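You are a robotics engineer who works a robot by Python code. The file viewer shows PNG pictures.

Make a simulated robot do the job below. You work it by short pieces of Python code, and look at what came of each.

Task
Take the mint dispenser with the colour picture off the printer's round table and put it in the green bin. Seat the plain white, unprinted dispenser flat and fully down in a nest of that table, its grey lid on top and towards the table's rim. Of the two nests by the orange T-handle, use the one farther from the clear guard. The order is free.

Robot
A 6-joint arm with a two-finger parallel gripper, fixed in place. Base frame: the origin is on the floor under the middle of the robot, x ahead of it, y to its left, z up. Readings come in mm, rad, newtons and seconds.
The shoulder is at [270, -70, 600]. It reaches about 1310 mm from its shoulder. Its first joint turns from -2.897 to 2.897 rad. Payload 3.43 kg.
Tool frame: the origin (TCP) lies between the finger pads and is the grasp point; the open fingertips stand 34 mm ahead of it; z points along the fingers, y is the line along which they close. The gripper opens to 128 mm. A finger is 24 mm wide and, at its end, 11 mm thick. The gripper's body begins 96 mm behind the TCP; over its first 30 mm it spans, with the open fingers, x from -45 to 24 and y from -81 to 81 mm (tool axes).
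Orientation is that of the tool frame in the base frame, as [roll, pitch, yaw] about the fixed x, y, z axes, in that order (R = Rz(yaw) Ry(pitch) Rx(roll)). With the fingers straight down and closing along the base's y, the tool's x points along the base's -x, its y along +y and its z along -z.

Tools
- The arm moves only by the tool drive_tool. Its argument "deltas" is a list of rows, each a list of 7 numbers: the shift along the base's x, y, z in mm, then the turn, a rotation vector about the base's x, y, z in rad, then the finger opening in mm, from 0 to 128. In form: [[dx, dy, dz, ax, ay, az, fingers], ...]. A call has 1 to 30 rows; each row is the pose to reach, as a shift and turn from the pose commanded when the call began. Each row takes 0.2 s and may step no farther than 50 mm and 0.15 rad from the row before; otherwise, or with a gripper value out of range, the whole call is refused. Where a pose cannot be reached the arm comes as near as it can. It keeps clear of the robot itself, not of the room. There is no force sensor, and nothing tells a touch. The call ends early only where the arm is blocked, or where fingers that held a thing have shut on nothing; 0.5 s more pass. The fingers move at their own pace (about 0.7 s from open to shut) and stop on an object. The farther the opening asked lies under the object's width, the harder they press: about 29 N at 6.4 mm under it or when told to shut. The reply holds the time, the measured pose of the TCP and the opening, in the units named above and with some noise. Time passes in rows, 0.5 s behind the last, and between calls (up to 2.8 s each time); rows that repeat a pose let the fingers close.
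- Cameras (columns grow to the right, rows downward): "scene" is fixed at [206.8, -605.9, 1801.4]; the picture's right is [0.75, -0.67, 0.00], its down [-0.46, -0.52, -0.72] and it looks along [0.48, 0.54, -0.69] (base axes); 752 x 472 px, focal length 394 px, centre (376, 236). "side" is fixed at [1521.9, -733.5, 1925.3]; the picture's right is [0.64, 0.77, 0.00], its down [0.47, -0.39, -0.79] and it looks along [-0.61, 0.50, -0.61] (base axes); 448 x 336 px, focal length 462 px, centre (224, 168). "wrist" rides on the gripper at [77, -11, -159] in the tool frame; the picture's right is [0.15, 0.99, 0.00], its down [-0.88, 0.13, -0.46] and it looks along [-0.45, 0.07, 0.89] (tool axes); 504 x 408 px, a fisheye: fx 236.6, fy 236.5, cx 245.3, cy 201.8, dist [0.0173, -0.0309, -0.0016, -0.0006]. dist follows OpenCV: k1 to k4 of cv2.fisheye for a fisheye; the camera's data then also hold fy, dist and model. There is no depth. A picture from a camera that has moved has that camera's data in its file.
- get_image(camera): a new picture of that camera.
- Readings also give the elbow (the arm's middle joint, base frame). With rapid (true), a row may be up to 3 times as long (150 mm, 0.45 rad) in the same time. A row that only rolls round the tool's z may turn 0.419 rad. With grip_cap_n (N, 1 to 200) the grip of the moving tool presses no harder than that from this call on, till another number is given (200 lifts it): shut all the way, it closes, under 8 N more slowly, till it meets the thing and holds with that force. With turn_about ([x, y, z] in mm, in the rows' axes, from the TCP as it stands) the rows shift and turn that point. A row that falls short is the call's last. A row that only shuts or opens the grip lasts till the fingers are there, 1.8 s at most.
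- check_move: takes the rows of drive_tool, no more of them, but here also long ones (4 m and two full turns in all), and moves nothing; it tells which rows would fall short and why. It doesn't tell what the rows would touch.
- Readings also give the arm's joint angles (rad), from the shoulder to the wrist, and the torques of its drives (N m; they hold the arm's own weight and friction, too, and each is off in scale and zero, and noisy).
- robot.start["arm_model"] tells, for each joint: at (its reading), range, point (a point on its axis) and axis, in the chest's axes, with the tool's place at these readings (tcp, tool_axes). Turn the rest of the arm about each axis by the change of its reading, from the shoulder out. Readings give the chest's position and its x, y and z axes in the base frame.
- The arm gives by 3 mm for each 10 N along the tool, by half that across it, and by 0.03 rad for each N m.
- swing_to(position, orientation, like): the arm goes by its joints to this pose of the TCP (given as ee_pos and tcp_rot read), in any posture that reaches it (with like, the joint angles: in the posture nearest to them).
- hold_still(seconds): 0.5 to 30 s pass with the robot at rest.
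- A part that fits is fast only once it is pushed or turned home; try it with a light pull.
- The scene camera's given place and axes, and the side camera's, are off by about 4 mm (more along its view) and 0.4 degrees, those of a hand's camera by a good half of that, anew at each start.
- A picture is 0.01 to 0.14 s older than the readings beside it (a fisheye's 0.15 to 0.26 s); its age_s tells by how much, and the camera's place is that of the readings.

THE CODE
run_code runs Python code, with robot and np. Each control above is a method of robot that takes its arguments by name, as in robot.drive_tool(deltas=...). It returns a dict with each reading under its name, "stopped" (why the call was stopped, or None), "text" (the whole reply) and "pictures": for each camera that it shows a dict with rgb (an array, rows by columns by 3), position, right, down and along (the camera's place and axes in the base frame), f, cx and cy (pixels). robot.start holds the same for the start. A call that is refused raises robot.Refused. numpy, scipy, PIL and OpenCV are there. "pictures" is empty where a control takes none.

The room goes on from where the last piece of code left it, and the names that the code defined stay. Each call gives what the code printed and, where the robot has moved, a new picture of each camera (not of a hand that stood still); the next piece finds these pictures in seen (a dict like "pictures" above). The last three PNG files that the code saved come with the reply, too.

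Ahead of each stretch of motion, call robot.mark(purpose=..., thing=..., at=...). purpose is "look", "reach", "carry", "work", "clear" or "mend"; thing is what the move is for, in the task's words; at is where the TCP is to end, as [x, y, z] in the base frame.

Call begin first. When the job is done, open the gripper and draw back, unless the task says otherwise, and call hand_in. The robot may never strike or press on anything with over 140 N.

Request:
begin()

```text
The code runs in /workdir/runs/start0.
time_s: 0.0
ee_pos: [991.0, -129.2, 925.1]
tcp_rot: [3.138, 0.0, 3.141]
gripper_width: 128.1
joint angles: [0.082, 0.342, 0.0, 1.204, 0.0, 1.593, -0.082]
joint torques: [1.6, -37.17, -2.33, -15.98, 0.5, -0.37, 1.13]
elbow: [503.7, -87.8, 1121.1]
chest position: [271.2, -0.8, 597.8]
chest axes: [[1.0, 0.0, -0.0019], [0.0, 1.0, 0.0009], [0.0019, -0.0009, 1.0]]
at 0 s; pictures: scene, wrist, side
```

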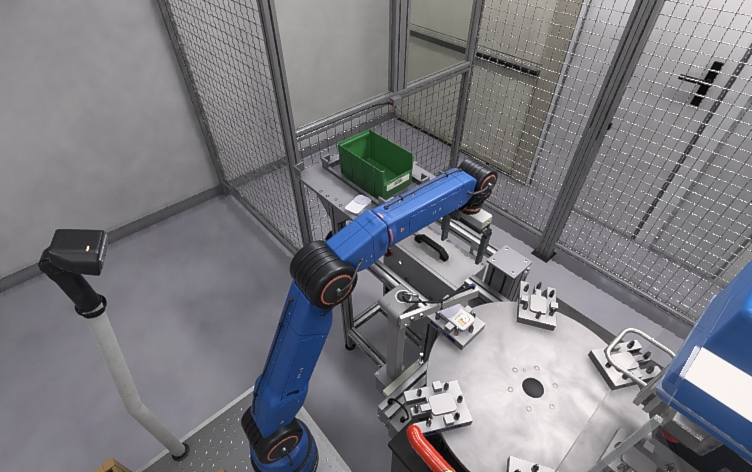

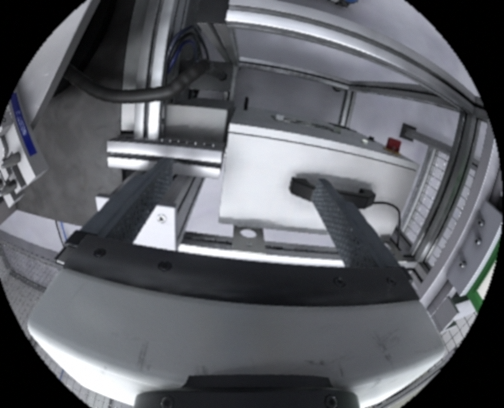

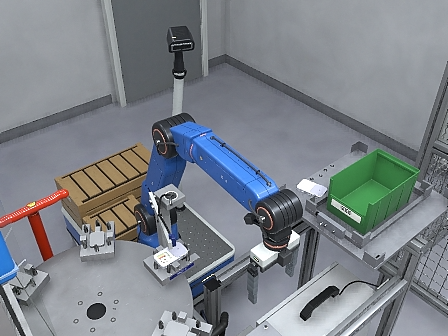

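```python
from PIL import Image
import cv2
print(robot.start.keys())
print(robot.start['arm_model'])
P=robot.start['pictures']
for k,v in P.items():
    print(k,{a:(b if a!='rgb' else b.shape) for a,b in v.items()})
def crop(pic,x0,y0,x1,y1,s,name):
    a=pic['rgb'] if isinstance(pic,dict) else pic
    im=Image.fromarray(np.asarray(a).astype(np.uint8)).crop((x0,y0,x1,y1)).resize((int((x1-x0)*s),int((y1-y0)*s)),Image.BICUBIC)
    im.save(name)
crop(P['scene'],370,240,752,472,4,'a.png')
crop(P['side'],0,170,240,336,6,'b.png')
crop(P['scene'],290,110,450,250,7,'c.png')
```

```text
dict_keys(['stopped', 'text', 'time_s', 'ee_pos', 'tcp_rot', 'gripper_width', 'joint angles', 'joint torques', 'elbow', 'chest position', 'chest axes', 'pictures', 'arm_model'])
{'at': [0.08151, 0.34243, 0.0, 1.20515, 0.00017, 1.59314, -0.08133], 'range': [[-2.86234, 2.86234], [-1.46608, 2.05949], [0.0, 0.0], [0.03491, 2.56563], [-2.86234, 2.86234], [-2.00713, 2.00713], [-3.00197, 3.00197]], 'point': [[-0.8, -69.6, -163.2], [-1.2, -69.5, 1.8], [56.0, -74.0, 163.6], [231.5, -88.1, 526.3], [385.9, -100.7, 575.2], [716.2, -127.7, 583.5], [716.4, -127.7, 513.5]], 'axis': [[0.0019, -0.0009, -1.0], [0.0814, 0.9967, -0.0007], [0.0, 0.0, 0.0], [0.0814, 0.9967, -0.0007], [0.9964, -0.0814, 0.0253], [0.0814, 0.9967, -0.0006], [0.0029, -0.0008, -1.0]], 'slides': [False, False, False, False, False, False, False], 'tcp': [716.9, -127.9, 332.5], 'tool_axes': [[-1.0, 0.0002, -0.0029], [0.0002, 1.0, -0.0008], [0.0029, -0.0008, -1.0]]}
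scene {'position': array([ 206.8, -605.9, 1801.4]), 'right': array([ 0.746 , -0.6659,  0.    ]), 'down': array([-0.4624, -0.5181, -0.7195]), 'along': array([ 0.4792,  0.5368, -0.6944]), 'f': 394.0, 'cx': 376.0, 'cy': 236.0, 'age_s': 0.043, 'rgb': (472, 752, 3)}
wrist {'position': array([ 915.2, -139.1, 1084.5]), 'right': array([-1.446e-01,  9.894e-01,  3.000e-04]), 'down': array([0.8809, 0.1287, 0.4554]), 'along': array([ 0.4505,  0.0661, -0.8903]), 'f': 236.6, 'cx': 245.3, 'cy': 201.8, 'fy': 236.5, 'dist': array([ 0.0173, -0.0309, -0.0016, -0.0006]), 'model': 'fisheye', 'age_s': 0.199, 'rgb': (408, 504, 3)}
side {'position': array([1521.9, -733.5, 1925.3]), 'right': array([0.6366, 0.7712, 0.    ]), 'down': array([ 0.4732, -0.3907, -0.7896]), 'along': array([-0.6089,  0.5027, -0.6136]), 'f': 461.6, 'cx': 224.0, 'cy': 168.0, 'age_s': 0.04, 'rgb': (336, 448, 3)}
at 0 s; pictures: a.png, b.png, c.png
```

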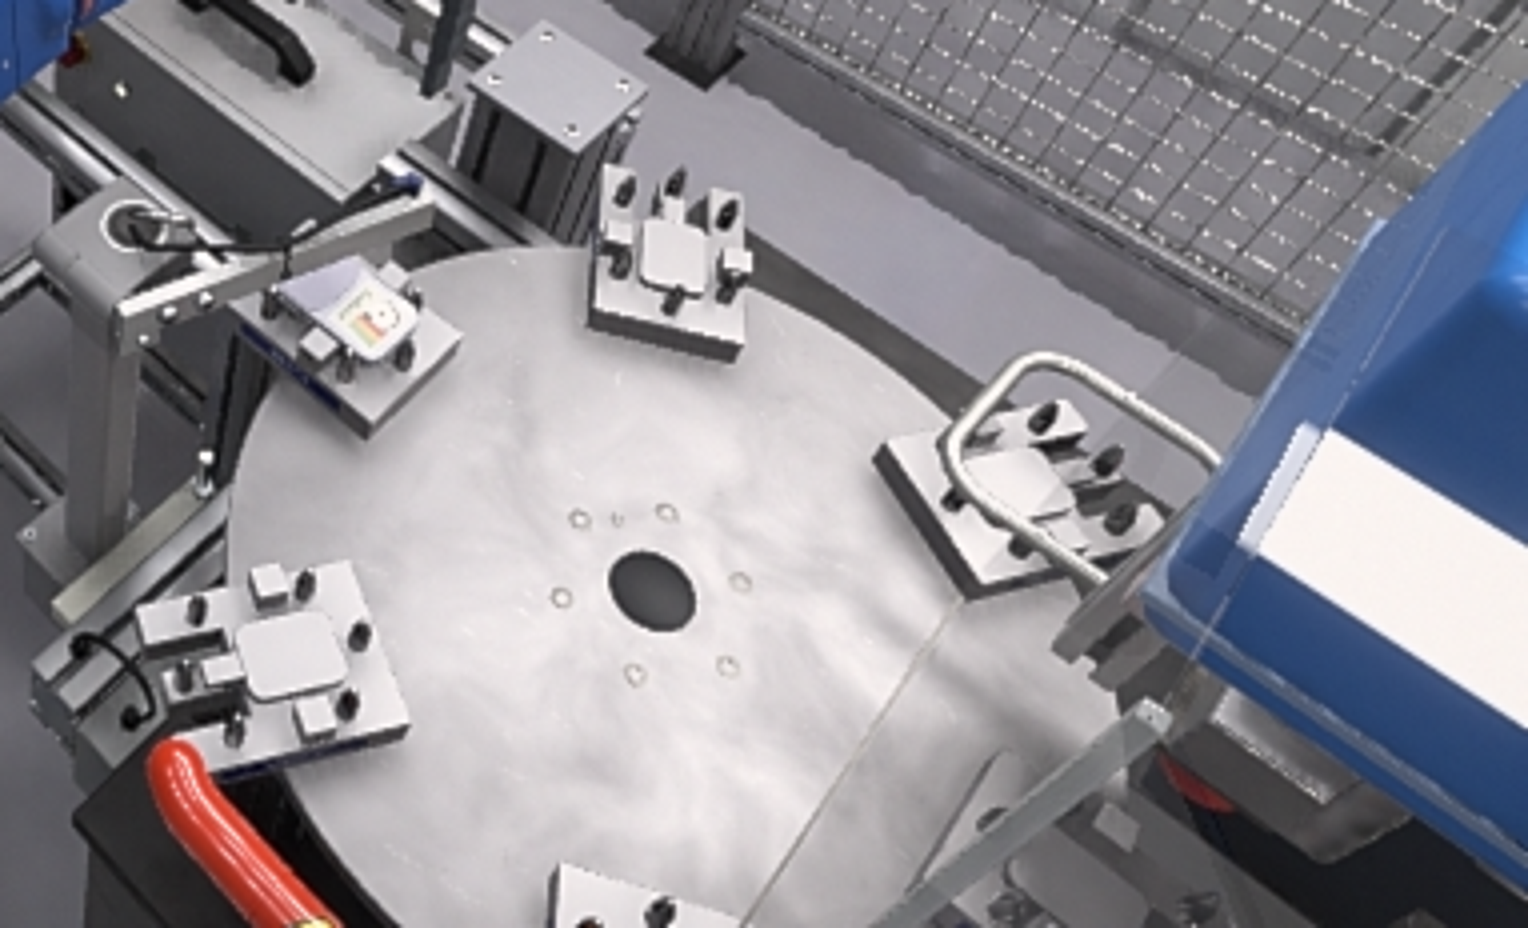

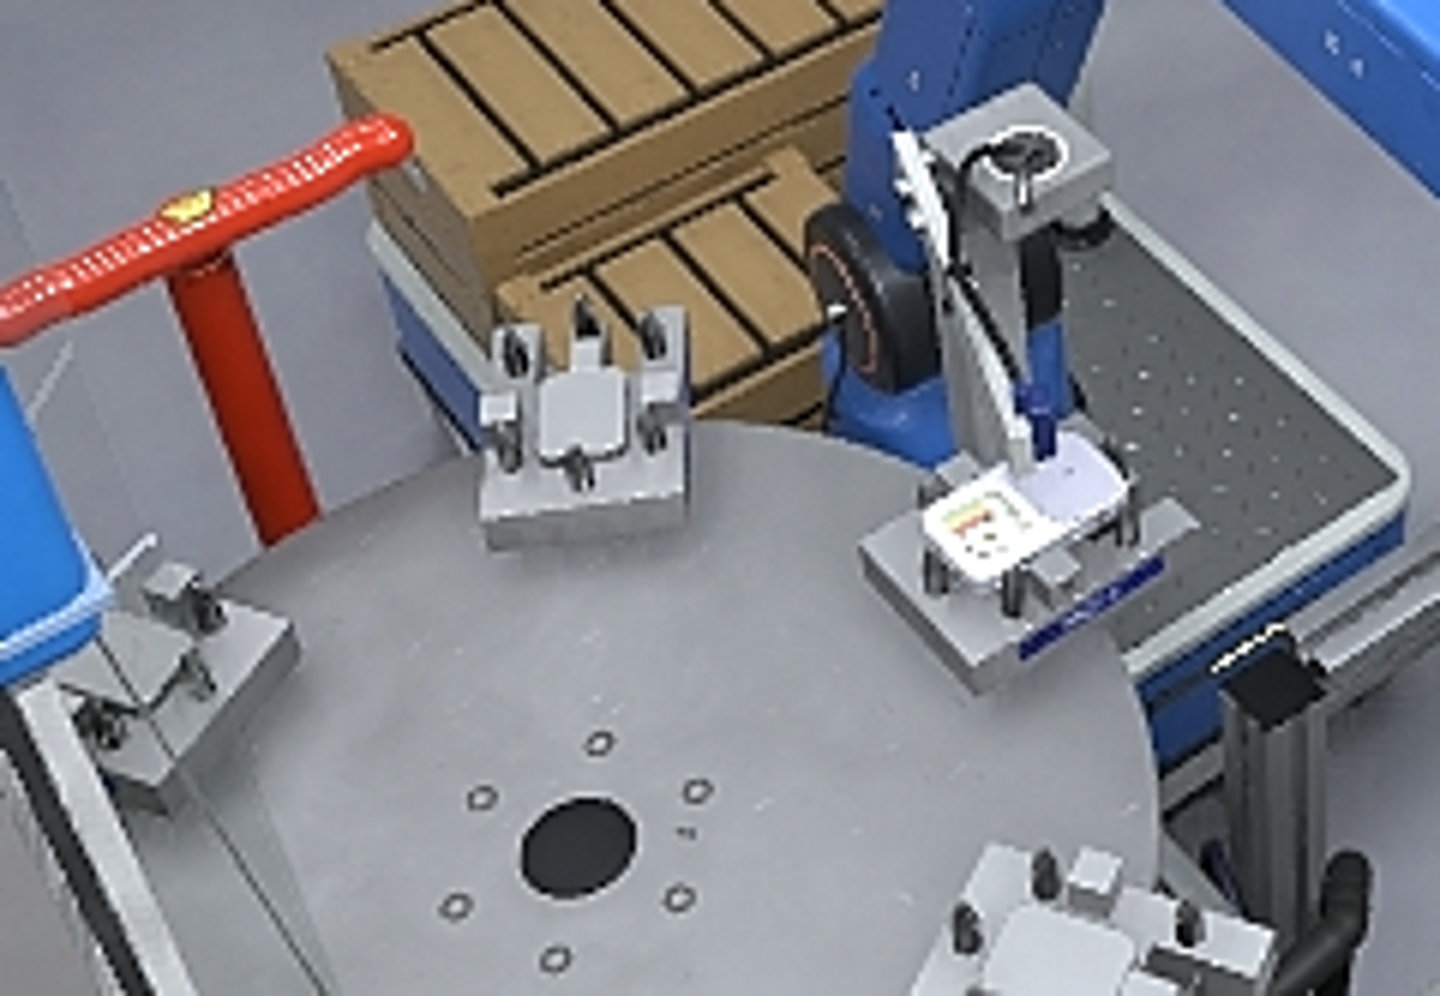

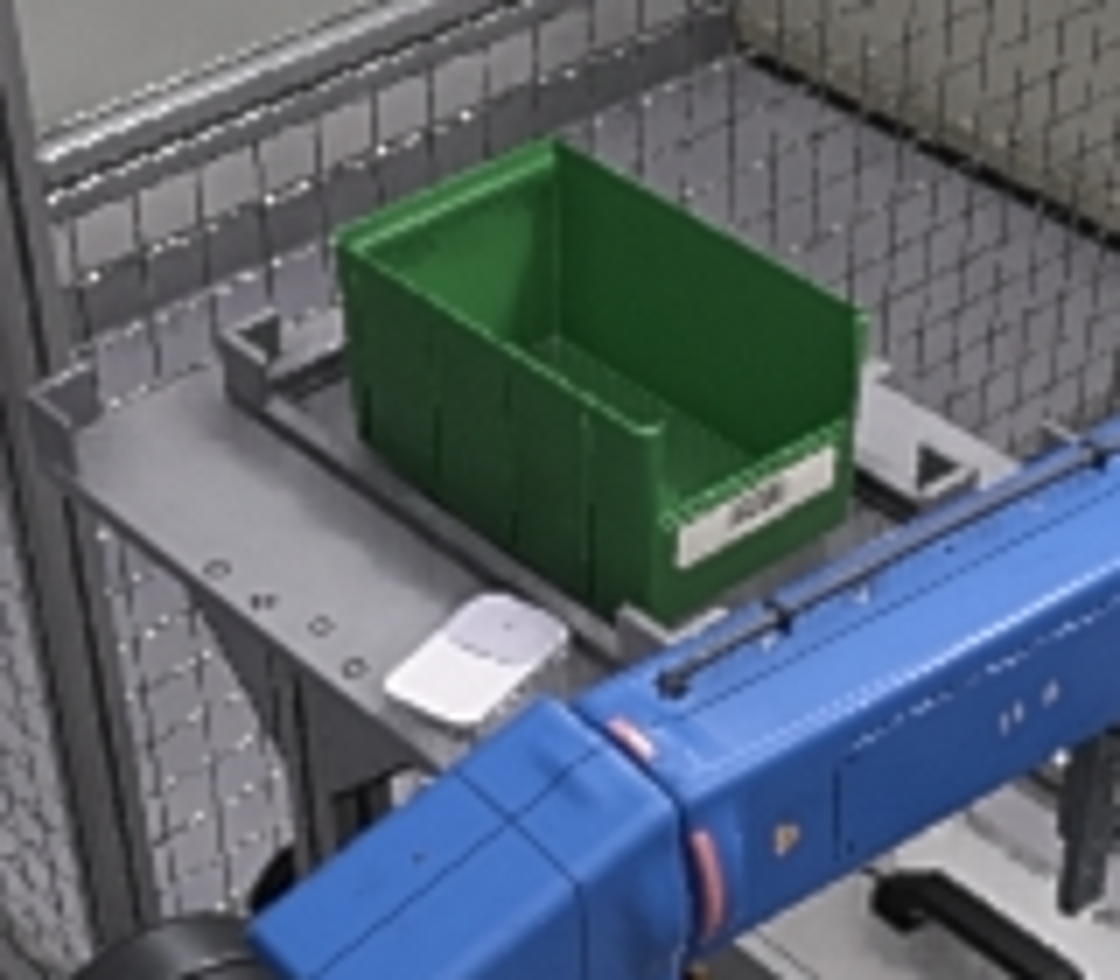

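```python
def avg(cam,n=8):
    ims=[]
    for i in range(n):
        r=robot.get_image(camera=cam); p=r['pictures'][cam]; ims.append(p['rgb'].astype(float))
    p=dict(p); p['rgb']=np.mean(ims,0); return p
S=avg('scene');D=avg('side');W0=avg('wrist',4)
print(robot.get_image(camera='scene')['text'])
from PIL import ImageDraw
def crop(pic,x0,y0,x1,y1,s,name,pts=None,grid=10,gam=1.0,lines=None):
    a=pic['rgb'] if isinstance(pic,dict) else pic
    a=255*(np.clip(np.asarray(a,float),0,255)/255)**gam
    im=Image.fromarray(a.astype(np.uint8)).crop((x0,y0,x1,y1)).resize((int((x1-x0)*s),int((y1-y0)*s)),Image.BICUBIC)
    d=ImageDraw.Draw(im)
    if grid:
        for x in range((x0//grid+1)*grid,x1,grid):
            d.line([((x-x0+.5)*s,0),((x-x0+.5)*s,8)],fill=(255,0,0)); d.text(((x-x0+.5)*s+2,8),str(x),fill=(255,0,0))
        for y in range((y0//grid+1)*grid,y1,grid):
            d.line([(0,(y-y0+.5)*s),(8,(y-y0+.5)*s)],fill=(255,0,0)); d.text((10,(y-y0+.5)*s-5),str(y),fill=(255,0,0))
    if pts is not None:
        for u,v in pts:
            X=(u-x0+.5)*s;Y=(v-y0+.5)*s
            d.ellipse([X-2,Y-2,X+2,Y+2],outline=(255,0,0))
    if lines is not None:
        for L,c in lines:
            d.line([((u-x0+.5)*s,(v-y0+.5)*s) for u,v in L],fill=c)
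    im.save(name)
crop(S,390,275,495,355,13,'a.png')
crop(D,135,180,210,285,11,'b.png')
crop(D,285,130,448,280,7,'c.png')
```

```text
taken
at 0 s; pictures: a.png, b.png, c.png
```

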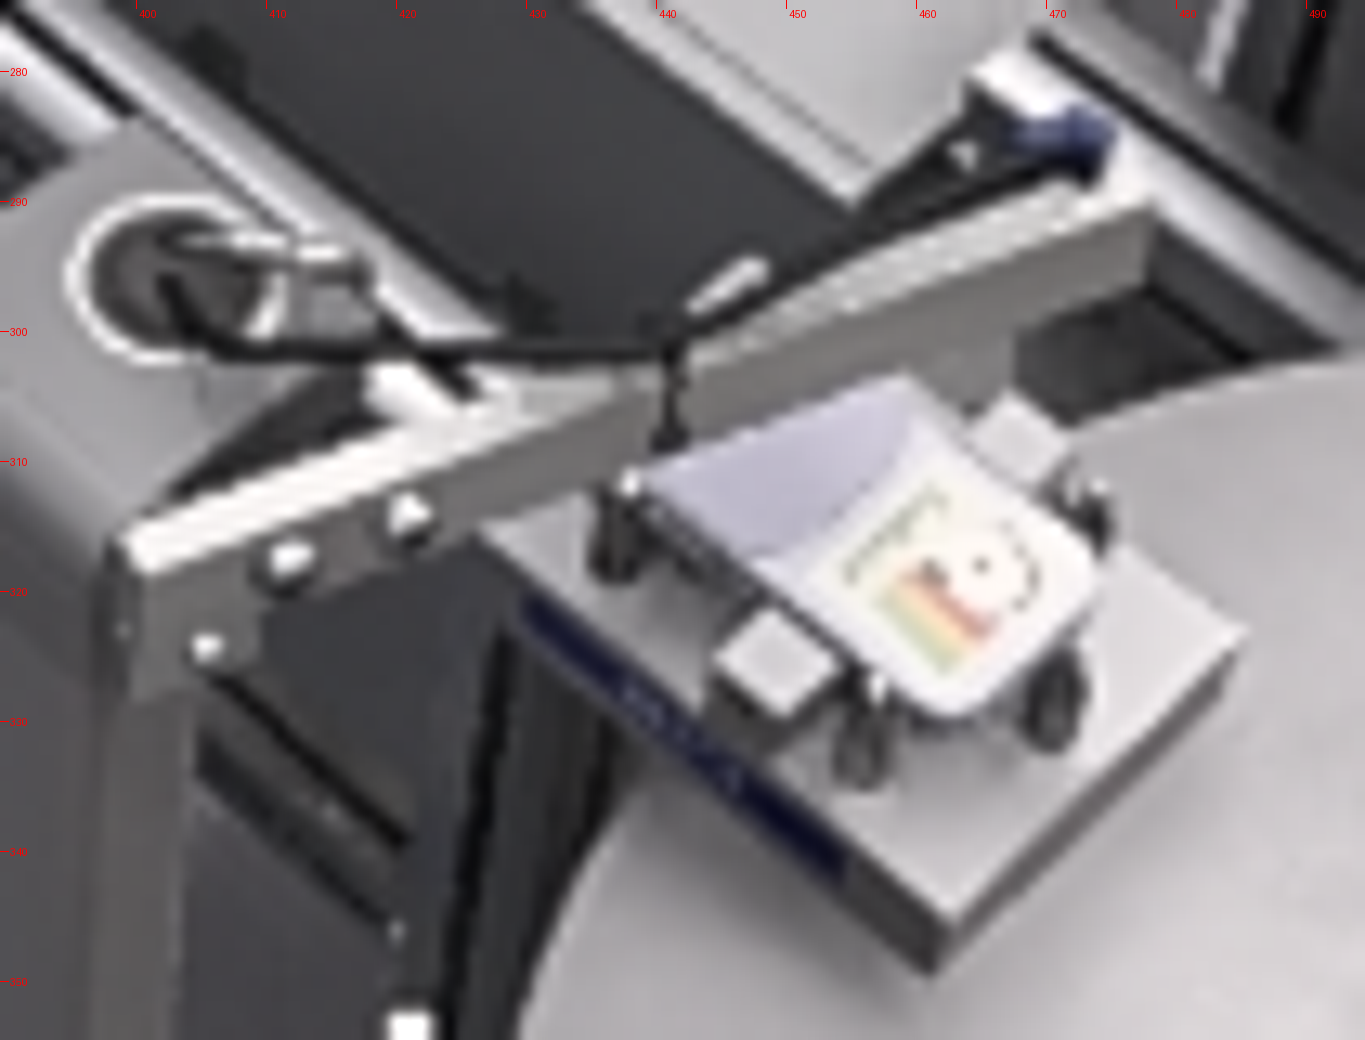

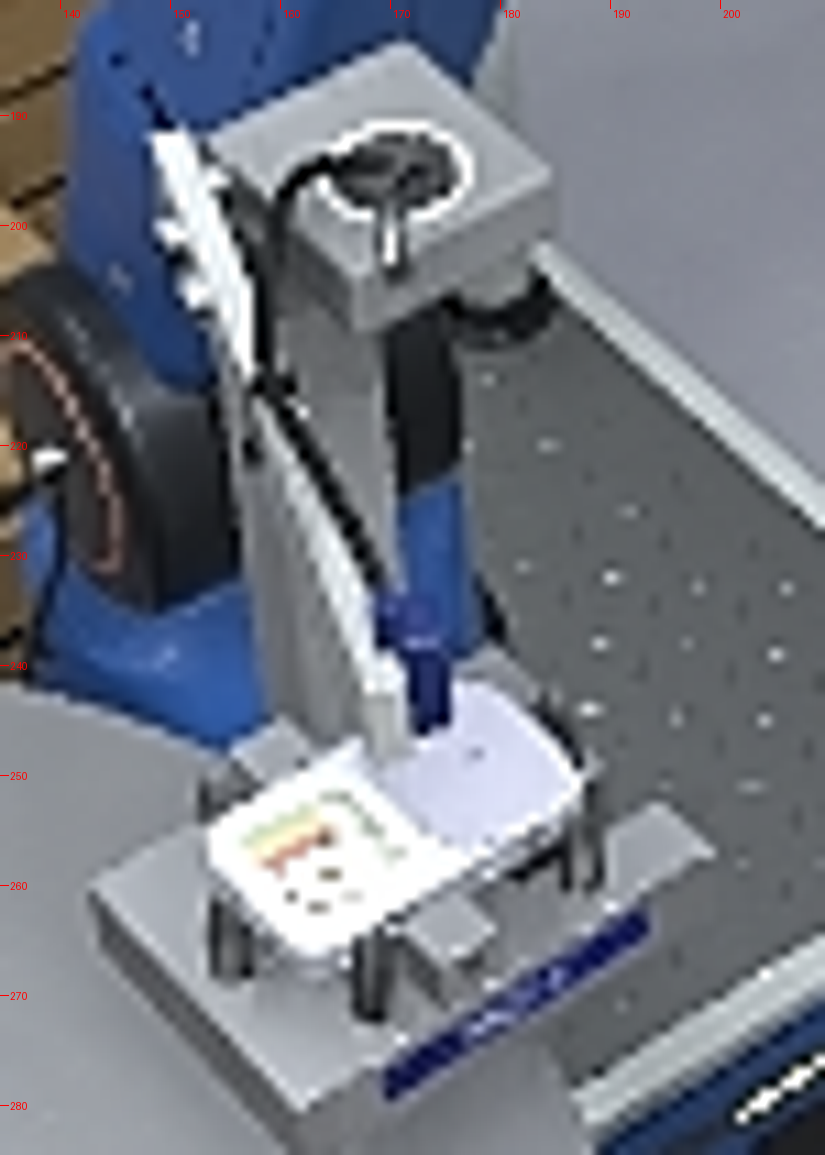

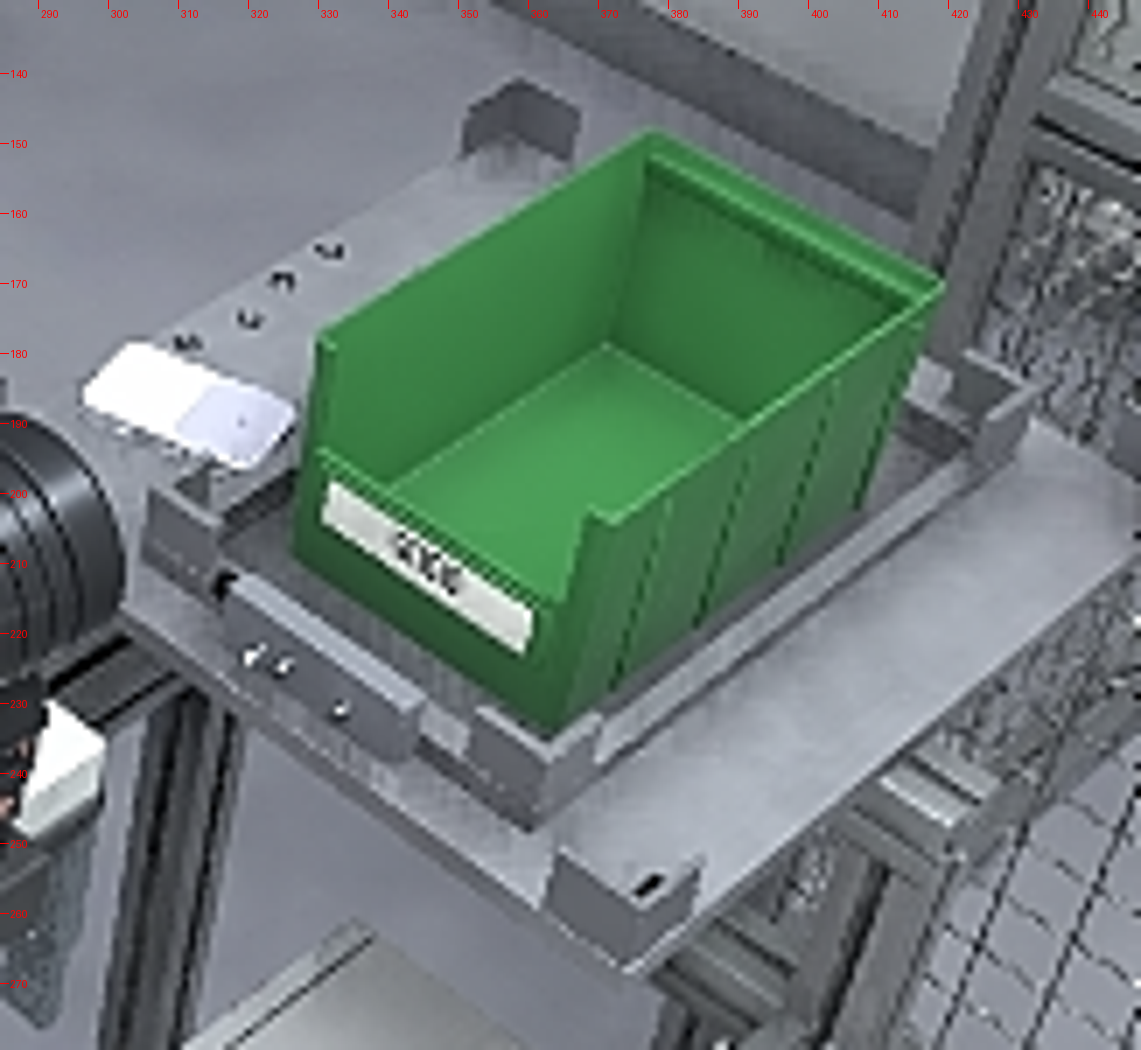

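```python
crop(S,395,370,480,445,14,'a.png')
crop(D,70,210,125,268,18,'b.png')
crop(S,505,272,570,340,14,'c.png')
```

```text
at 0 s; pictures: a.png, b.png, c.png
```

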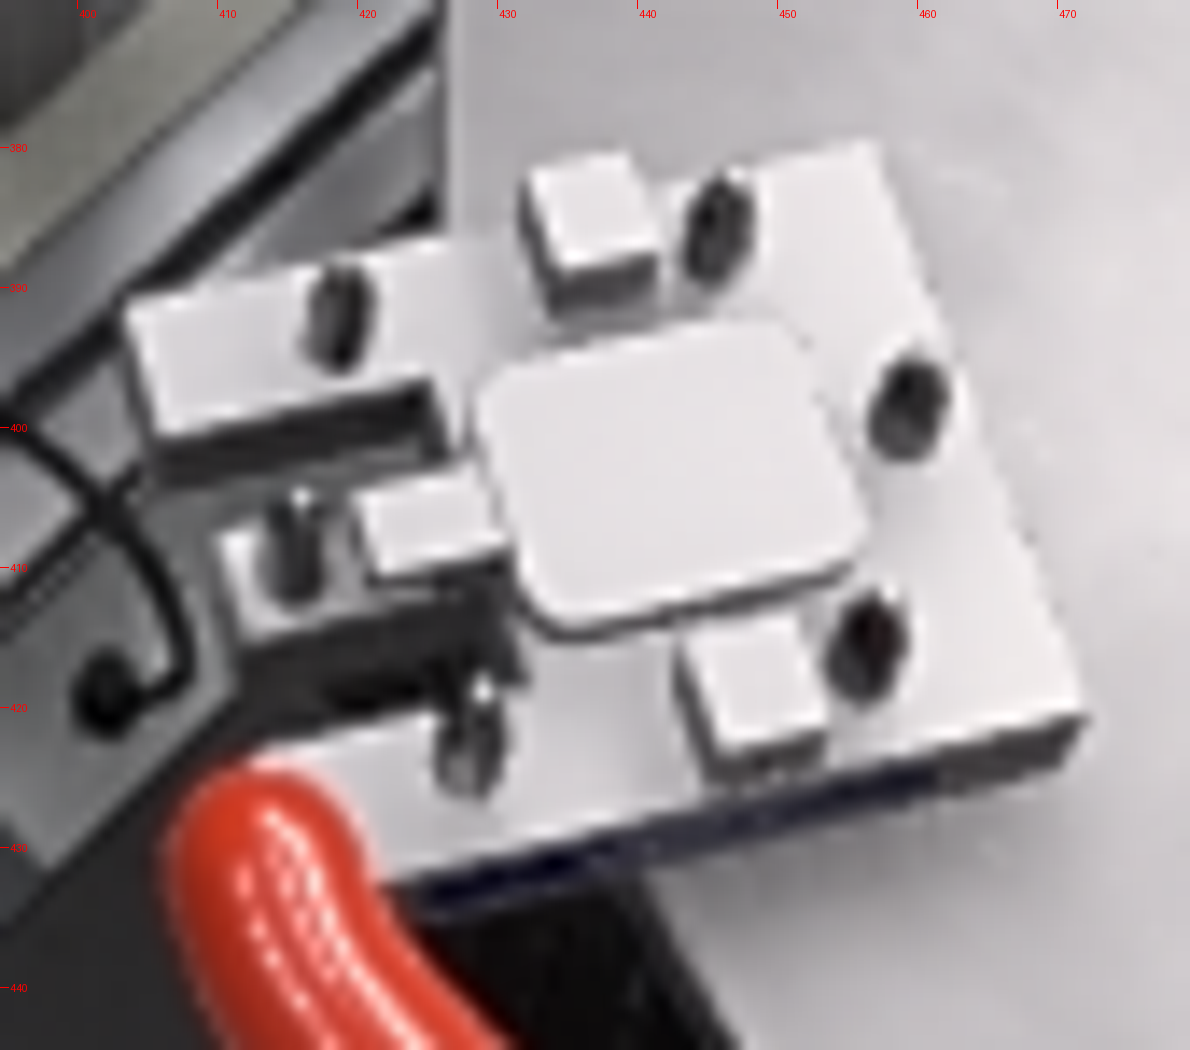

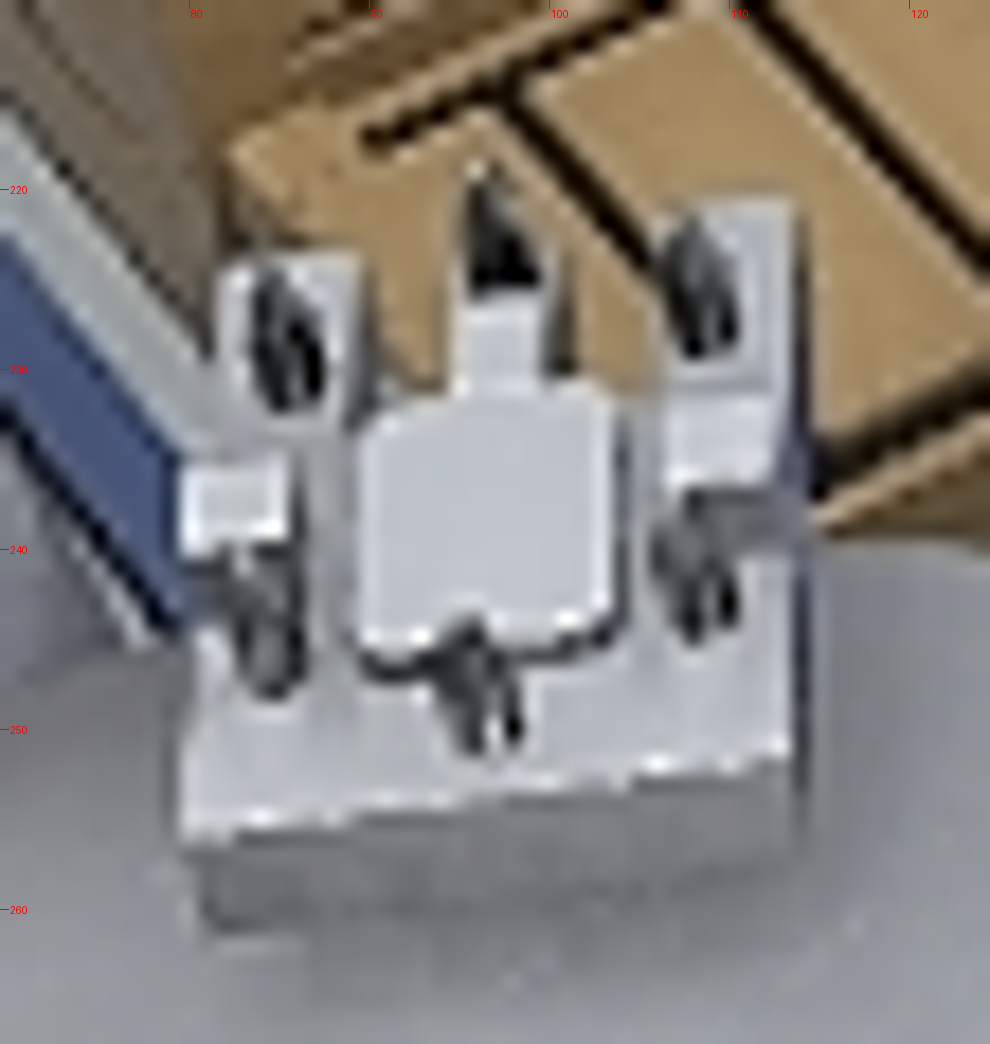

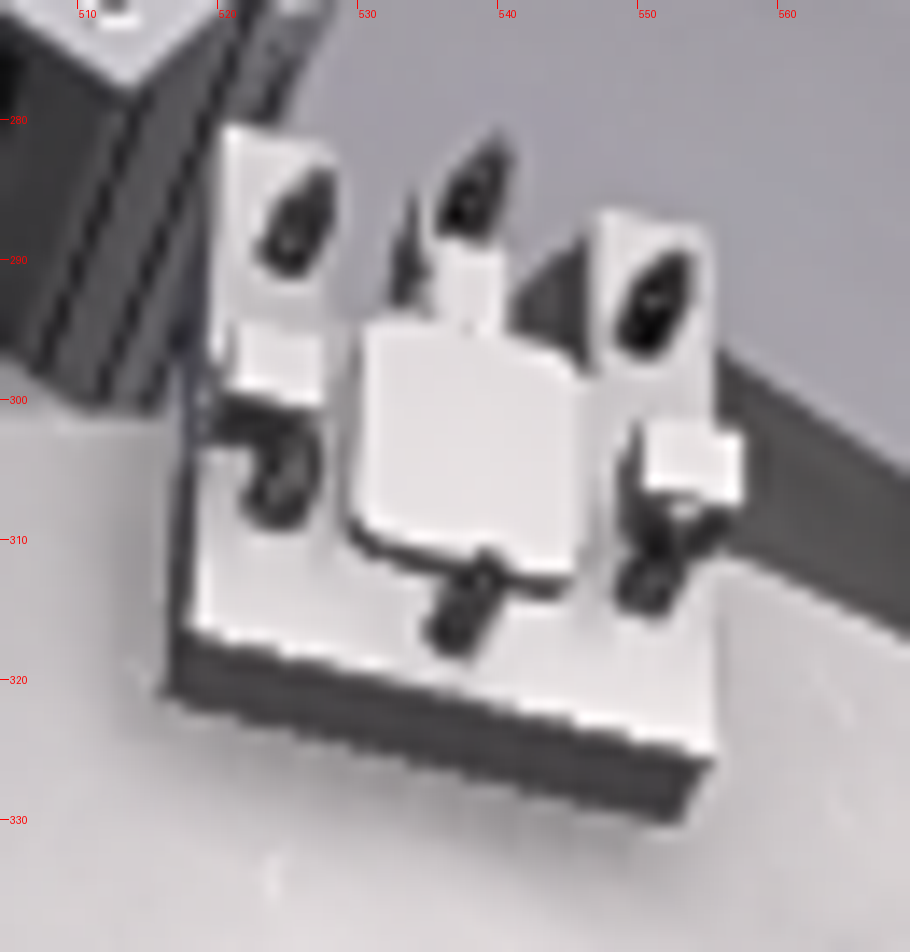

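```python
def two(a,b,name):
    A=Image.open(a);B=Image.open(b)
    im=Image.new('RGB',(A.width+B.width,max(A.height,B.height)));im.paste(A,(0,0));im.paste(B,(A.width,0));im.save(name)
crop(S,335,185,380,222,18,'t1.png',grid=5);crop(D,290,170,335,207,18,'t2.png',grid=5);
crop(S,500,360,565,415,12,'t3.png',grid=5);crop(D,65,281,130,336,12,'t4.png',grid=5);
two('t1.png','t2.png','a.png')
two('t3.png','t4.png','b.png')
crop(W0,0,0,504,408,2.5,'c.png',grid=50)
```

```text
at 0 s; pictures: a.png, b.png, c.png
```

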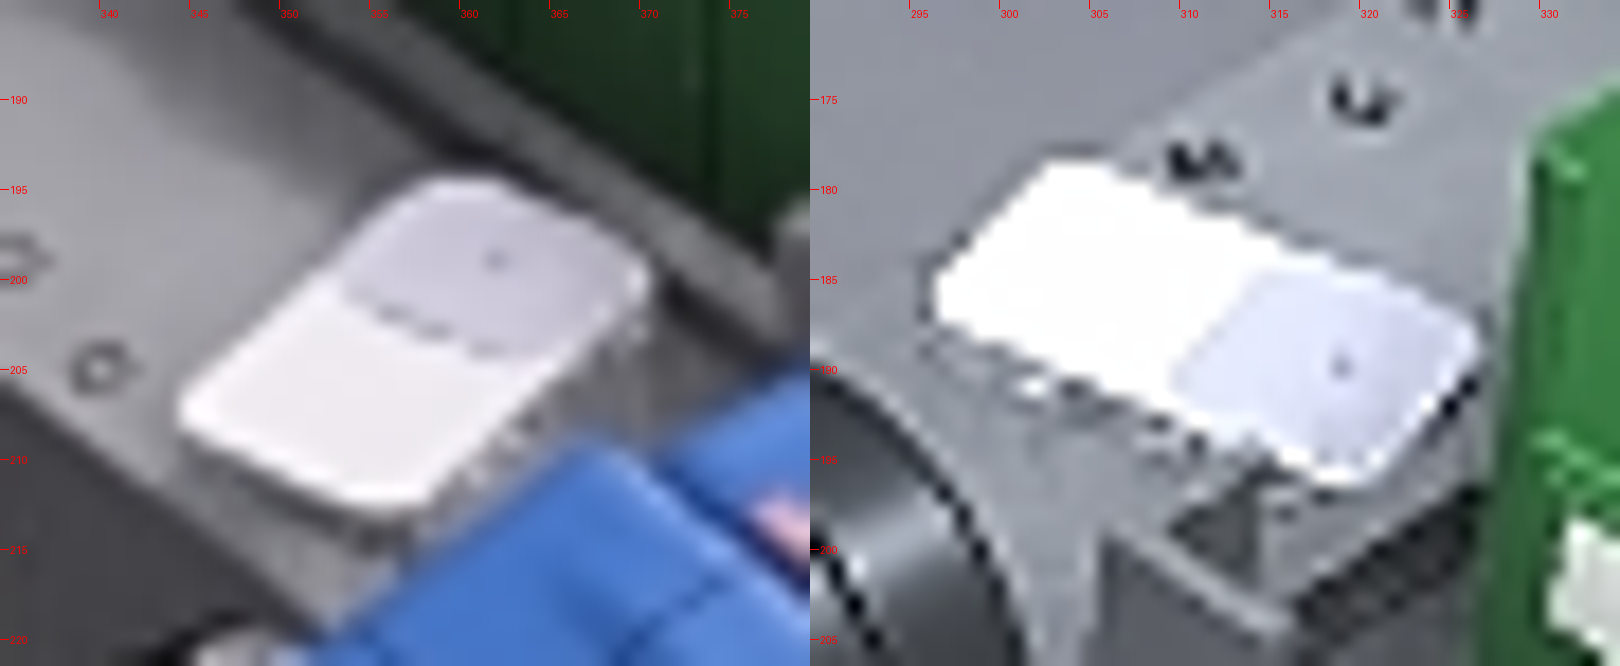

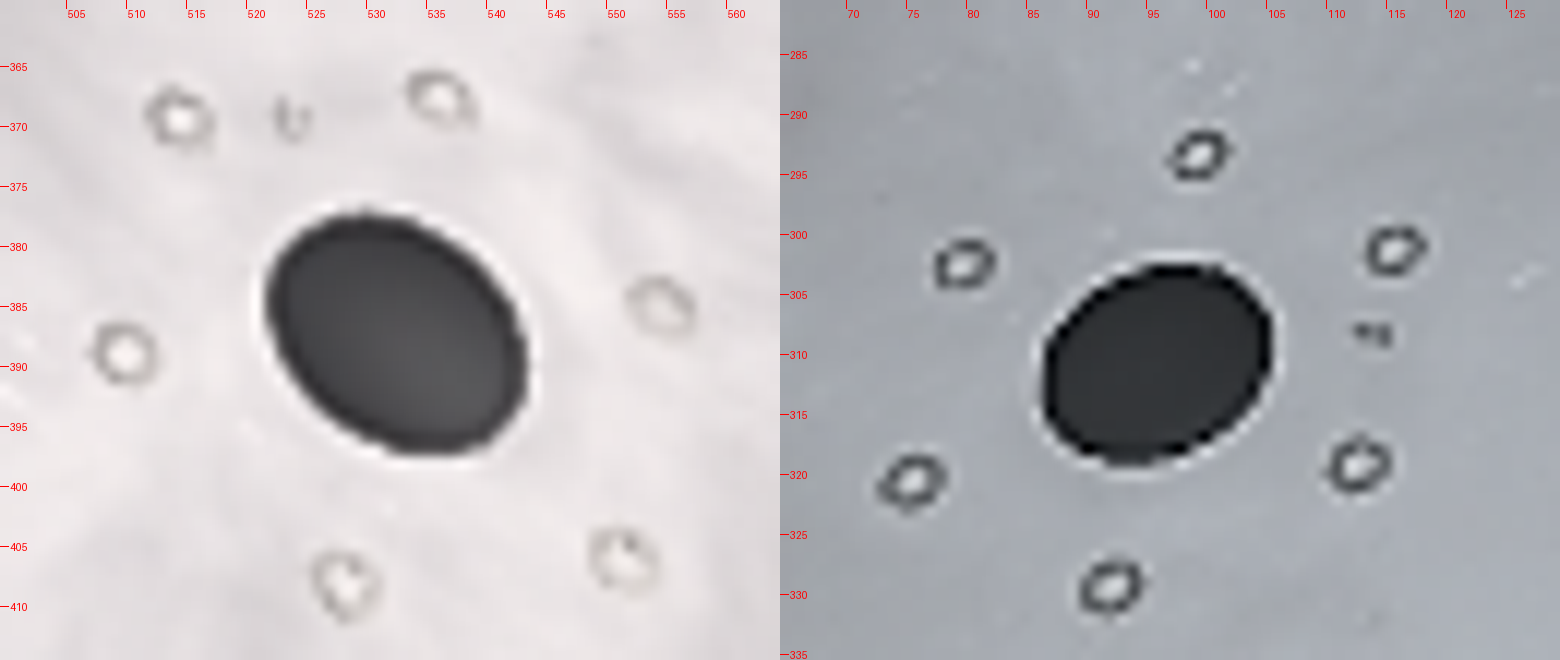

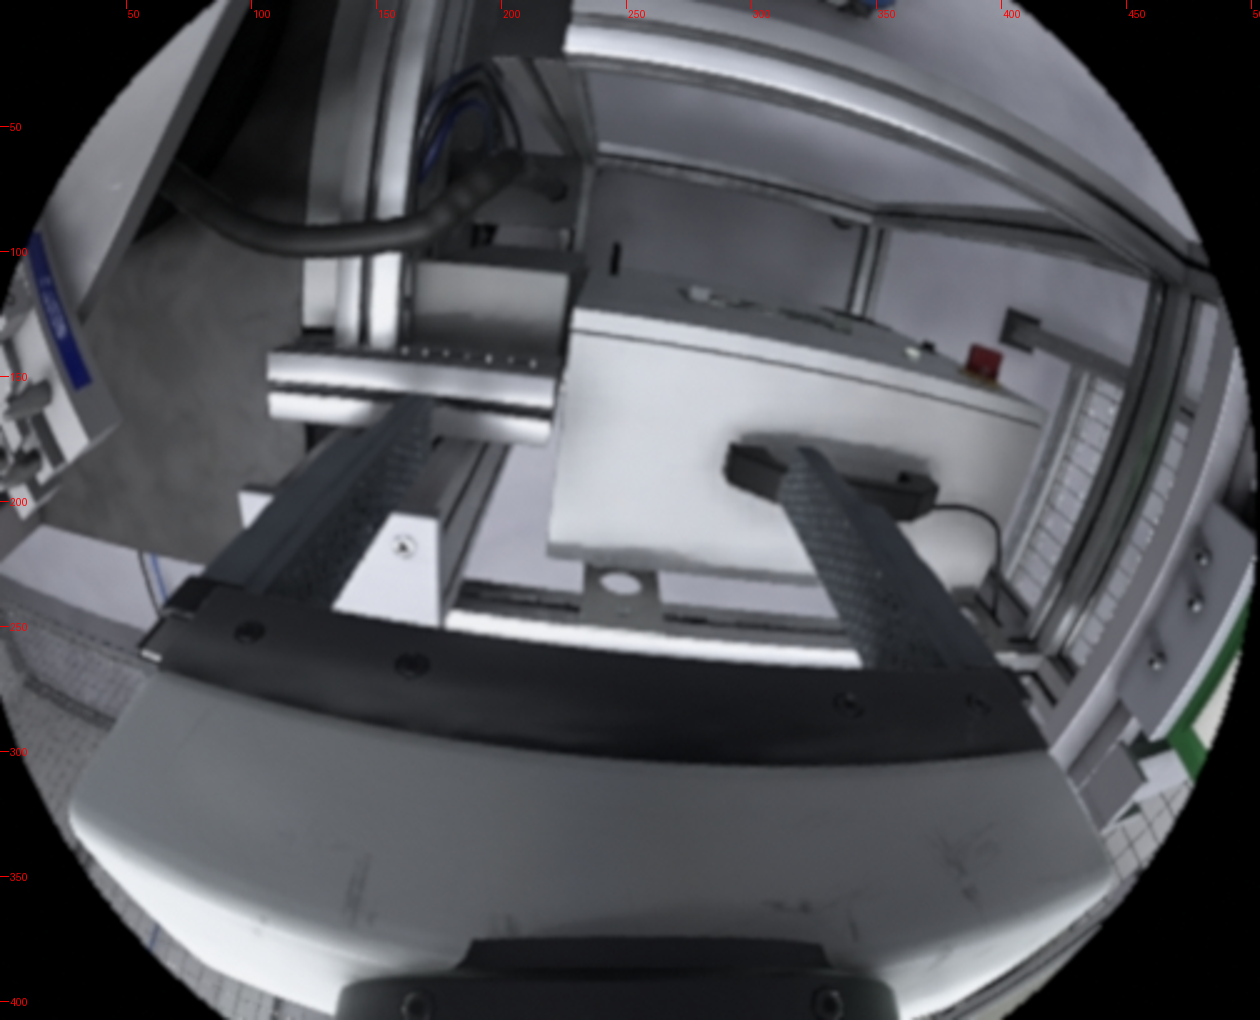

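```python
from scipy.spatial.transform import Rotation as Rot
np.set_printoptions(precision=2,suppress=True,linewidth=150)
# pixel coords here: pixel-index convention (centre of pixel = integer)
def off(p): return 0.0 if p.get('model')=='fisheye' else 0.5
def ray(p,u,v):
    u=u+off(p);v=v+off(p)
    if p.get('model')=='fisheye':
        x=(u-p['cx'])/p['f'];y=(v-p['cy'])/p['fy'];td=np.hypot(x,y);k=p['dist'];t=td
        for i in range(30):
            t-= (t*(1+k[0]*t**2+k[1]*t**4+k[2]*t**6+k[3]*t**8)-td)/(1+3*k[0]*t**2+5*k[1]*t**4+7*k[2]*t**6+9*k[3]*t**8)
        c=np.array([np.sin(t)*x/td,np.sin(t)*y/td,np.cos(t)])
    else: c=np.array([(u-p['cx'])/p['f'],(v-p['cy'])/p['f'],1])
    d=c[0]*np.array(p['right'])+c[1]*np.array(p['down'])+c[2]*np.array(p['along'])
    return np.array(p['position'],float),d/np.linalg.norm(d)
def proj(p,X):
    X=np.atleast_2d(np.array(X,float))-p['position']
    x=X@p['right'];y=X@p['down'];z=X@p['along']
    if p.get('model')=='fisheye':
        r=np.hypot(x,y)+1e-12;t=np.arctan2(r,z);k=p['dist'];td=t*(1+k[0]*t**2+k[1]*t**4+k[2]*t**6+k[3]*t**8)
        return np.c_[p['cx']+p['f']*td*x/r,p['cy']+p['fy']*td*y/r]
    return np.c_[p['cx']+p['f']*x/z-.5,p['cy']+p['f']*y/z-.5]
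def tri(*obs):
    A=np.zeros((3,3));b=np.zeros(3);R=[]
    for p,u,v in obs:
        o,d=ray(p,u,v);M=np.eye(3)-np.outer(d,d);A+=M;b+=M@o;R.append((o,M))
    X=np.linalg.solve(A,b);return X,np.array([np.linalg.norm(M@(X-o)) for o,M in R])
def onz(p,u,v,z):
    o,d=ray(p,u,v);return o+d*(z-o[2])/d[2]
def px(x0,y0,s): return lambda X,Y:(x0+X/s-.5,y0+Y/s-.5)
s1=px(390,275,13);d1=px(135,180,11);d2=px(285,130,7);s3=px(395,370,14);d3=px(70,210,18);s4=px(335,185,18);d4=px(290-45,170,18);s5=px(500,360,12);d5=px(0,281,12);s2=px(290,110,7);s0=px(370,240,4);d0=px(0,170,6)
M={'hub':(s5(397,334),d5(1158,364)),
'b1':(s5(124,353),d5(1199,155)),'b2':(s5(180,119),d5(1394,251)),'b3':(s5(439,98),d5(1359,465)),'b4':(s5(661,306),d5(1112,587)),'b5':(s5(624,559),d5(912,481)),'b6':(s5(346,584),d5(965,264)),
'whitedot':(s4(496,260),d4(1342,366)),
'Tn_c1':(s3(876,141),d3(794,757)),'Tn_c2':(s3(1087,709),d3(182,840)),'Tn_c3':(s3(124,303),d3(795,198)),
'Tn_blk1':(s3(591,208),d3(721,440)),'Tn_blk2':(s3(752,682),d3(233,505)),'Tn_pad':(s3(668,470),d3(487,520)),
'Pn_c1':(s1(950,922),d1(88,888)),'Pn_c2':(s1(1250,630),d1(302,1110)),'Pn_blk1':(s1(777,660),d1(272,755)),'Pn_blk2':(s1(1018,440),d1(450,925)),
'Pred':(s1(933,573),d1(325,836)),
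'ring':(s1(172,280),d1(394,171)),'bar0':(s1(135,550),d1(168,135)),'bar_end':(s1(1145,195),d1(385,690)),'bar_endlow':(s1(1148,280),d1(380,760)),'sensor':(s1(1080,125),d1(420,615)),'tie':(s1(672,350),d1(268,385)),
'bin_bl':(s2(337,238),d2(650,130)),'bin_br':(s2(556,140),d2(944,285)),'bin_fl':(s2(645,435),d2(320,335)),'bin_fr':(s2(866,315),d2(612,522)),
'lab_tl':(s2(677,530),d2(331,480)),'lab_br':(s2(833,485),d2(526,655)),
'h1':(s2(217,568),d2(330,249)),'h2':(s2(262,600),d2(283,281)),'h3':(s2(320,625),d2(250,318)),'h4':(s2(356,667),d2(187,344)),
'Tend':(s0(175,765),d0(390,140)),'Tmid':(s0(315,930),d0(188,205)),
}
X={}
for k,(a,b) in M.items():
    X[k],e=tri((S,*a),(D,*b));print(k,X[k],e)
```

```text
hub [ 761.58 -536.19  901.52] [3.36 3.36]
b1 [ 718.27 -503.3   901.72] [2.88 2.88]
b2 [ 768.32 -482.36  901.41] [2.97 2.97]
b3 [ 811.4  -514.76  901.57] [3.06 3.06]
b4 [ 804.83 -568.26  902.05] [2.76 2.76]
b5 [ 754.76 -589.42  901.8 ] [3.06 3.06]
b6 [ 711.57 -556.78  901.68] [3.3 3.3]
whitedot [862.1  198.43 975.92] [3.75 3.75]
Tn_c1 [ 632.48 -410.31  925.63] [3.91 3.91]
Tn_c2 [ 585.7  -491.86  925.09] [3.03 3.03]
Tn_c3 [ 520.07 -347.36  925.25] [3.21 3.21]
Tn_blk1 [ 580.6  -391.49  943.78] [3.43 3.43]
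Tn_blk2 [ 543.   -458.27  943.65] [2.73 2.73]
Tn_pad [ 562.17 -425.71  933.28] [3.38 3.38]
Pn_c1 [ 711.97 -362.6   924.79] [3.18 3.18]
Pn_c2 [ 807.01 -360.79  926.77] [3.7 3.7]
Pn_blk1 [ 720.13 -309.56  944.59] [2.64 2.64]
Pn_blk2 [ 796.06 -307.5   945.23] [3.32 3.32]
Pred [ 755.65 -317.52  949.55] [3.67 3.67]
ring [ 644.17 -212.14 1037.25] [3.06 3.06]
bar0 [ 596.13 -251.49 1039.69] [2.88 2.88]
bar_end [ 795.57 -319.05 1036.59] [3.77 3.77]
bar_endlow [ 796.13 -323.46 1015.27] [4.54 4.54]
sensor [ 790.79 -304.86 1048.45] [3.87 3.87]
tie [ 697.42 -286.59 1043.54] [3.62 3.62]
bin_bl [ 917.04  391.03 1079.38] [4.09 4.09]
bin_br [1063.67  392.83 1078.75] [4.14 4.14]
bin_fl [ 917.55  163.73 1078.62] [4.17 4.17]
bin_fr [1063.41  164.68 1078.15] [2.43 2.43]
lab_tl [ 937.75  161.59 1014.88] [2.97 2.97]
lab_br [1043.4   161.12  991.52] [3.96 3.96]
h1 [794.3  342.78 963.05] [3.95 3.95]
h2 [795.69 306.98 962.53] [3.44 3.44]
h3 [804.82 272.36 962.87] [3.63 3.63]
h4 [798.34 235.65 962.3 ] [3.34 3.34]
Tend [ 440.44 -445.91 1039.19] [3.1 3.1]
Tmid [ 433.81 -537.72 1047.79] [0.64 0.64]
at 0 s; pictures: none, as the robot has not moved
```

```python
from scipy.optimize import least_squares
def adj(p,q):
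    R=Rot.from_rotvec(q[3:6]).as_matrix();p=dict(p)
    p['position']=np.array(p['position'])+q[:3]
    for k in('right','down','along'):p[k]=R@np.array(p[k])
    return p
good=[k for k in M if k not in('Tend','Tmid','bin_fr','bar_endlow','sensor','tie')]
def res(x):
    s=adj(S,x[:6]);d=adj(D,x[6:12]);r=[x[0:3]/3,x[3:6]/.005,x[6:9]/3,x[9:12]/.005]
    for i,k in enumerate(good):
        Q=x[12+3*i:15+3*i];r+=[(proj(s,Q)[0]-M[k][0])/.3,(proj(d,Q)[0]-M[k][1])/.3]
    return np.concatenate(r)
x0=np.r_[np.zeros(12),np.concatenate([X[k] for k in good])]
o=least_squares(res,x0,x_scale='jac');print(o.x[:12]*np.tile([1,1,1,1000,1000,1000],2),o.cost)
S1=adj(S,o.x[:6]);D1=adj(D,o.x[6:12])
for k,(a,b) in M.items(): X[k],e=tri((S1,*a),(D1,*b))
hub=np.mean([X['b%d'%i] for i in range(1,7)],0);print(hub)
cT=(X['Tn_blk1']+X['Tn_blk2'])/2;cP=(X['Pn_blk1']+X['Pn_blk2'])/2
for c in(cT,cP):print(c,np.degrees(np.arctan2(*(c-hub)[[1,0]])),np.linalg.norm((c-hub)[:2]))
def frame(c,ang):
    t=np.radians(ang);return np.array(c,float),np.array([[np.cos(t),-np.sin(t),0],[np.sin(t),np.cos(t),0],[0,0,1]])
FT=frame([cT[0],cT[1],0],np.degrees(np.arctan2(*(cT-hub)[[1,0]])));FP=frame([cP[0],cP[1],0],np.degrees(np.arctan2(*(cP-hub)[[1,0]])))
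loc=lambda F,Q:(np.array(Q)-F[0])@F[1]
glo=lambda F,q:np.array(q,float)@F[1].T+F[0]
def rect(p,F,z,a0,a1,b0,b1,s,name,gam=1,lines=None):
    A,B=np.meshgrid(a0+(np.arange(int((a1-a0)*s))+.5)/s,b1-(np.arange(int((b1-b0)*s))+.5)/s)
    uv=proj(p,glo(F,np.c_[A.ravel(),B.ravel(),np.full(A.size,z)])).astype(np.float32)
    im=cv2.remap(np.asarray(p['rgb'],np.float32),uv[:,0].reshape(A.shape),uv[:,1].reshape(A.shape),cv2.INTER_CUBIC)
    im=Image.fromarray((255*(np.clip(im,0,255)/255)**gam).astype(np.uint8));d=ImageDraw.Draw(im)
    for a in range(int(np.ceil(a0/10))*10,a1,10):
        d.text(((a-a0)*s,0),str(a),fill=(255,0,0))
        for b in range(int(np.ceil(b0/10))*10,b1,10):
            x=(a-a0)*s;y=(b1-b)*s;d.line([x-2,y,x+2,y],fill=(255,0,0));d.line([x,y-2,x,y+2],fill=(255,0,0))
    for b in range(int(np.ceil(b0/10))*10,b1,10): d.text((0,(b1-b)*s),str(b),fill=(255,0,0))
    if lines:
        for L,c in lines: d.line([((a-a0)*s,(b1-b)*s) for a,b in L],fill=c)
    im.save(name)
rect(S1,FT,925.3,-70,90,-60,60,5,'t1.png');rect(D1,FT,925.3,-70,90,-60,60,5,'t2.png');two('t1.png','t2.png','a.png')
rect(S1,FP,949.5,-70,90,-60,60,5,'t1.png');rect(D1,FP,949.5,-70,90,-60,60,5,'t2.png');two('t1.png','t2.png','b.png')
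FW=frame([840,195,0],0)
rect(S1,FW,976,-70,90,-60,60,5,'t1.png');rect(D1,FW,976,-70,90,-60,60,5,'t2.png');two('t1.png','t2.png','c.png')
for k in X: print(k,X[k])
for a,b in [((302,495),(486,165)),((483,690),(272,268)),((735,172),(690,522)),((880,590),(243,575))]:
    Q,e=tri((S1,*s3(*a)),(D1,*d3(*b)));print(loc(FT,Q),e)
```

```text
[ 0.02  0.85  0.72  0.72 -2.94  1.59 -0.02 -0.85 -0.72 -1.26  0.3   1.51] 5.9350890066927615
[ 763.4  -536.59  904.36]
[ 563.42 -426.08  945.83] 151.07617042541835 228.47614084373848
[ 759.19 -309.71  947.46] 91.06117322357044 226.91850858672436
hub [ 763.45 -536.96  904.17]
b1 [ 720.08 -504.18  904.27]
b2 [ 770.02 -483.22  904.09]
b3 [ 813.16 -515.51  904.37]
b4 [ 806.77 -568.92  904.83]
b5 [ 756.8  -590.11  904.42]
b6 [ 713.55 -557.58  904.19]
whitedot [861.64 196.31 978.56]
Tn_c1 [ 634.04 -411.45  927.94]
Tn_c2 [ 587.53 -492.92  927.25]
Tn_c3 [ 521.56 -348.8   927.47]
Tn_blk1 [ 582.11 -392.73  945.96]
Tn_blk2 [ 544.73 -459.44  945.7 ]
Tn_pad [ 563.81 -426.91  935.43]
Pn_c1 [ 713.32 -363.74  927.3 ]
Pn_c2 [ 808.26 -361.82  929.46]
Pn_blk1 [ 721.27 -310.78  947.07]
Pn_blk2 [ 797.11 -308.63  947.85]
Pred [ 756.77 -318.67  952.06]
ring [ 644.9  -213.58 1039.35]
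bar0 [ 597.02 -252.92 1041.69]
bar_end [ 796.52 -320.06 1038.86]
bar_endlow [ 797.13 -324.48 1017.61]
sensor [ 791.68 -305.89 1050.67]
tie [ 698.32 -287.78 1045.62]
bin_bl [ 915.9   388.83 1081.65]
bin_br [1062.32  390.92 1081.17]
bin_fl [ 916.88  162.01 1080.92]
bin_fr [1062.56  163.18 1080.65]
lab_tl [ 937.19  159.76 1017.46]
lab_br [1042.74  159.42  994.33]
h1 [793.68 340.13 965.69]
h2 [795.14 304.42 965.18]
h3 [804.33 269.92 965.52]
h4 [797.94 233.27 964.94]
Tend [ 442.   -447.17 1040.77]
Tmid [ 435.6  -538.85 1049.21]
[ 60.68  -0.64 955.98] [0.53 0.53]
[ 42.77  33.13 955.79] [0.47 0.47]
[-23.38 -35.27 952.26] [0.61 0.61]
[-22.03  33.18 952.81] [1.53 1.53]
at 0 s; pictures: t1.png, t2.png, c.png
```

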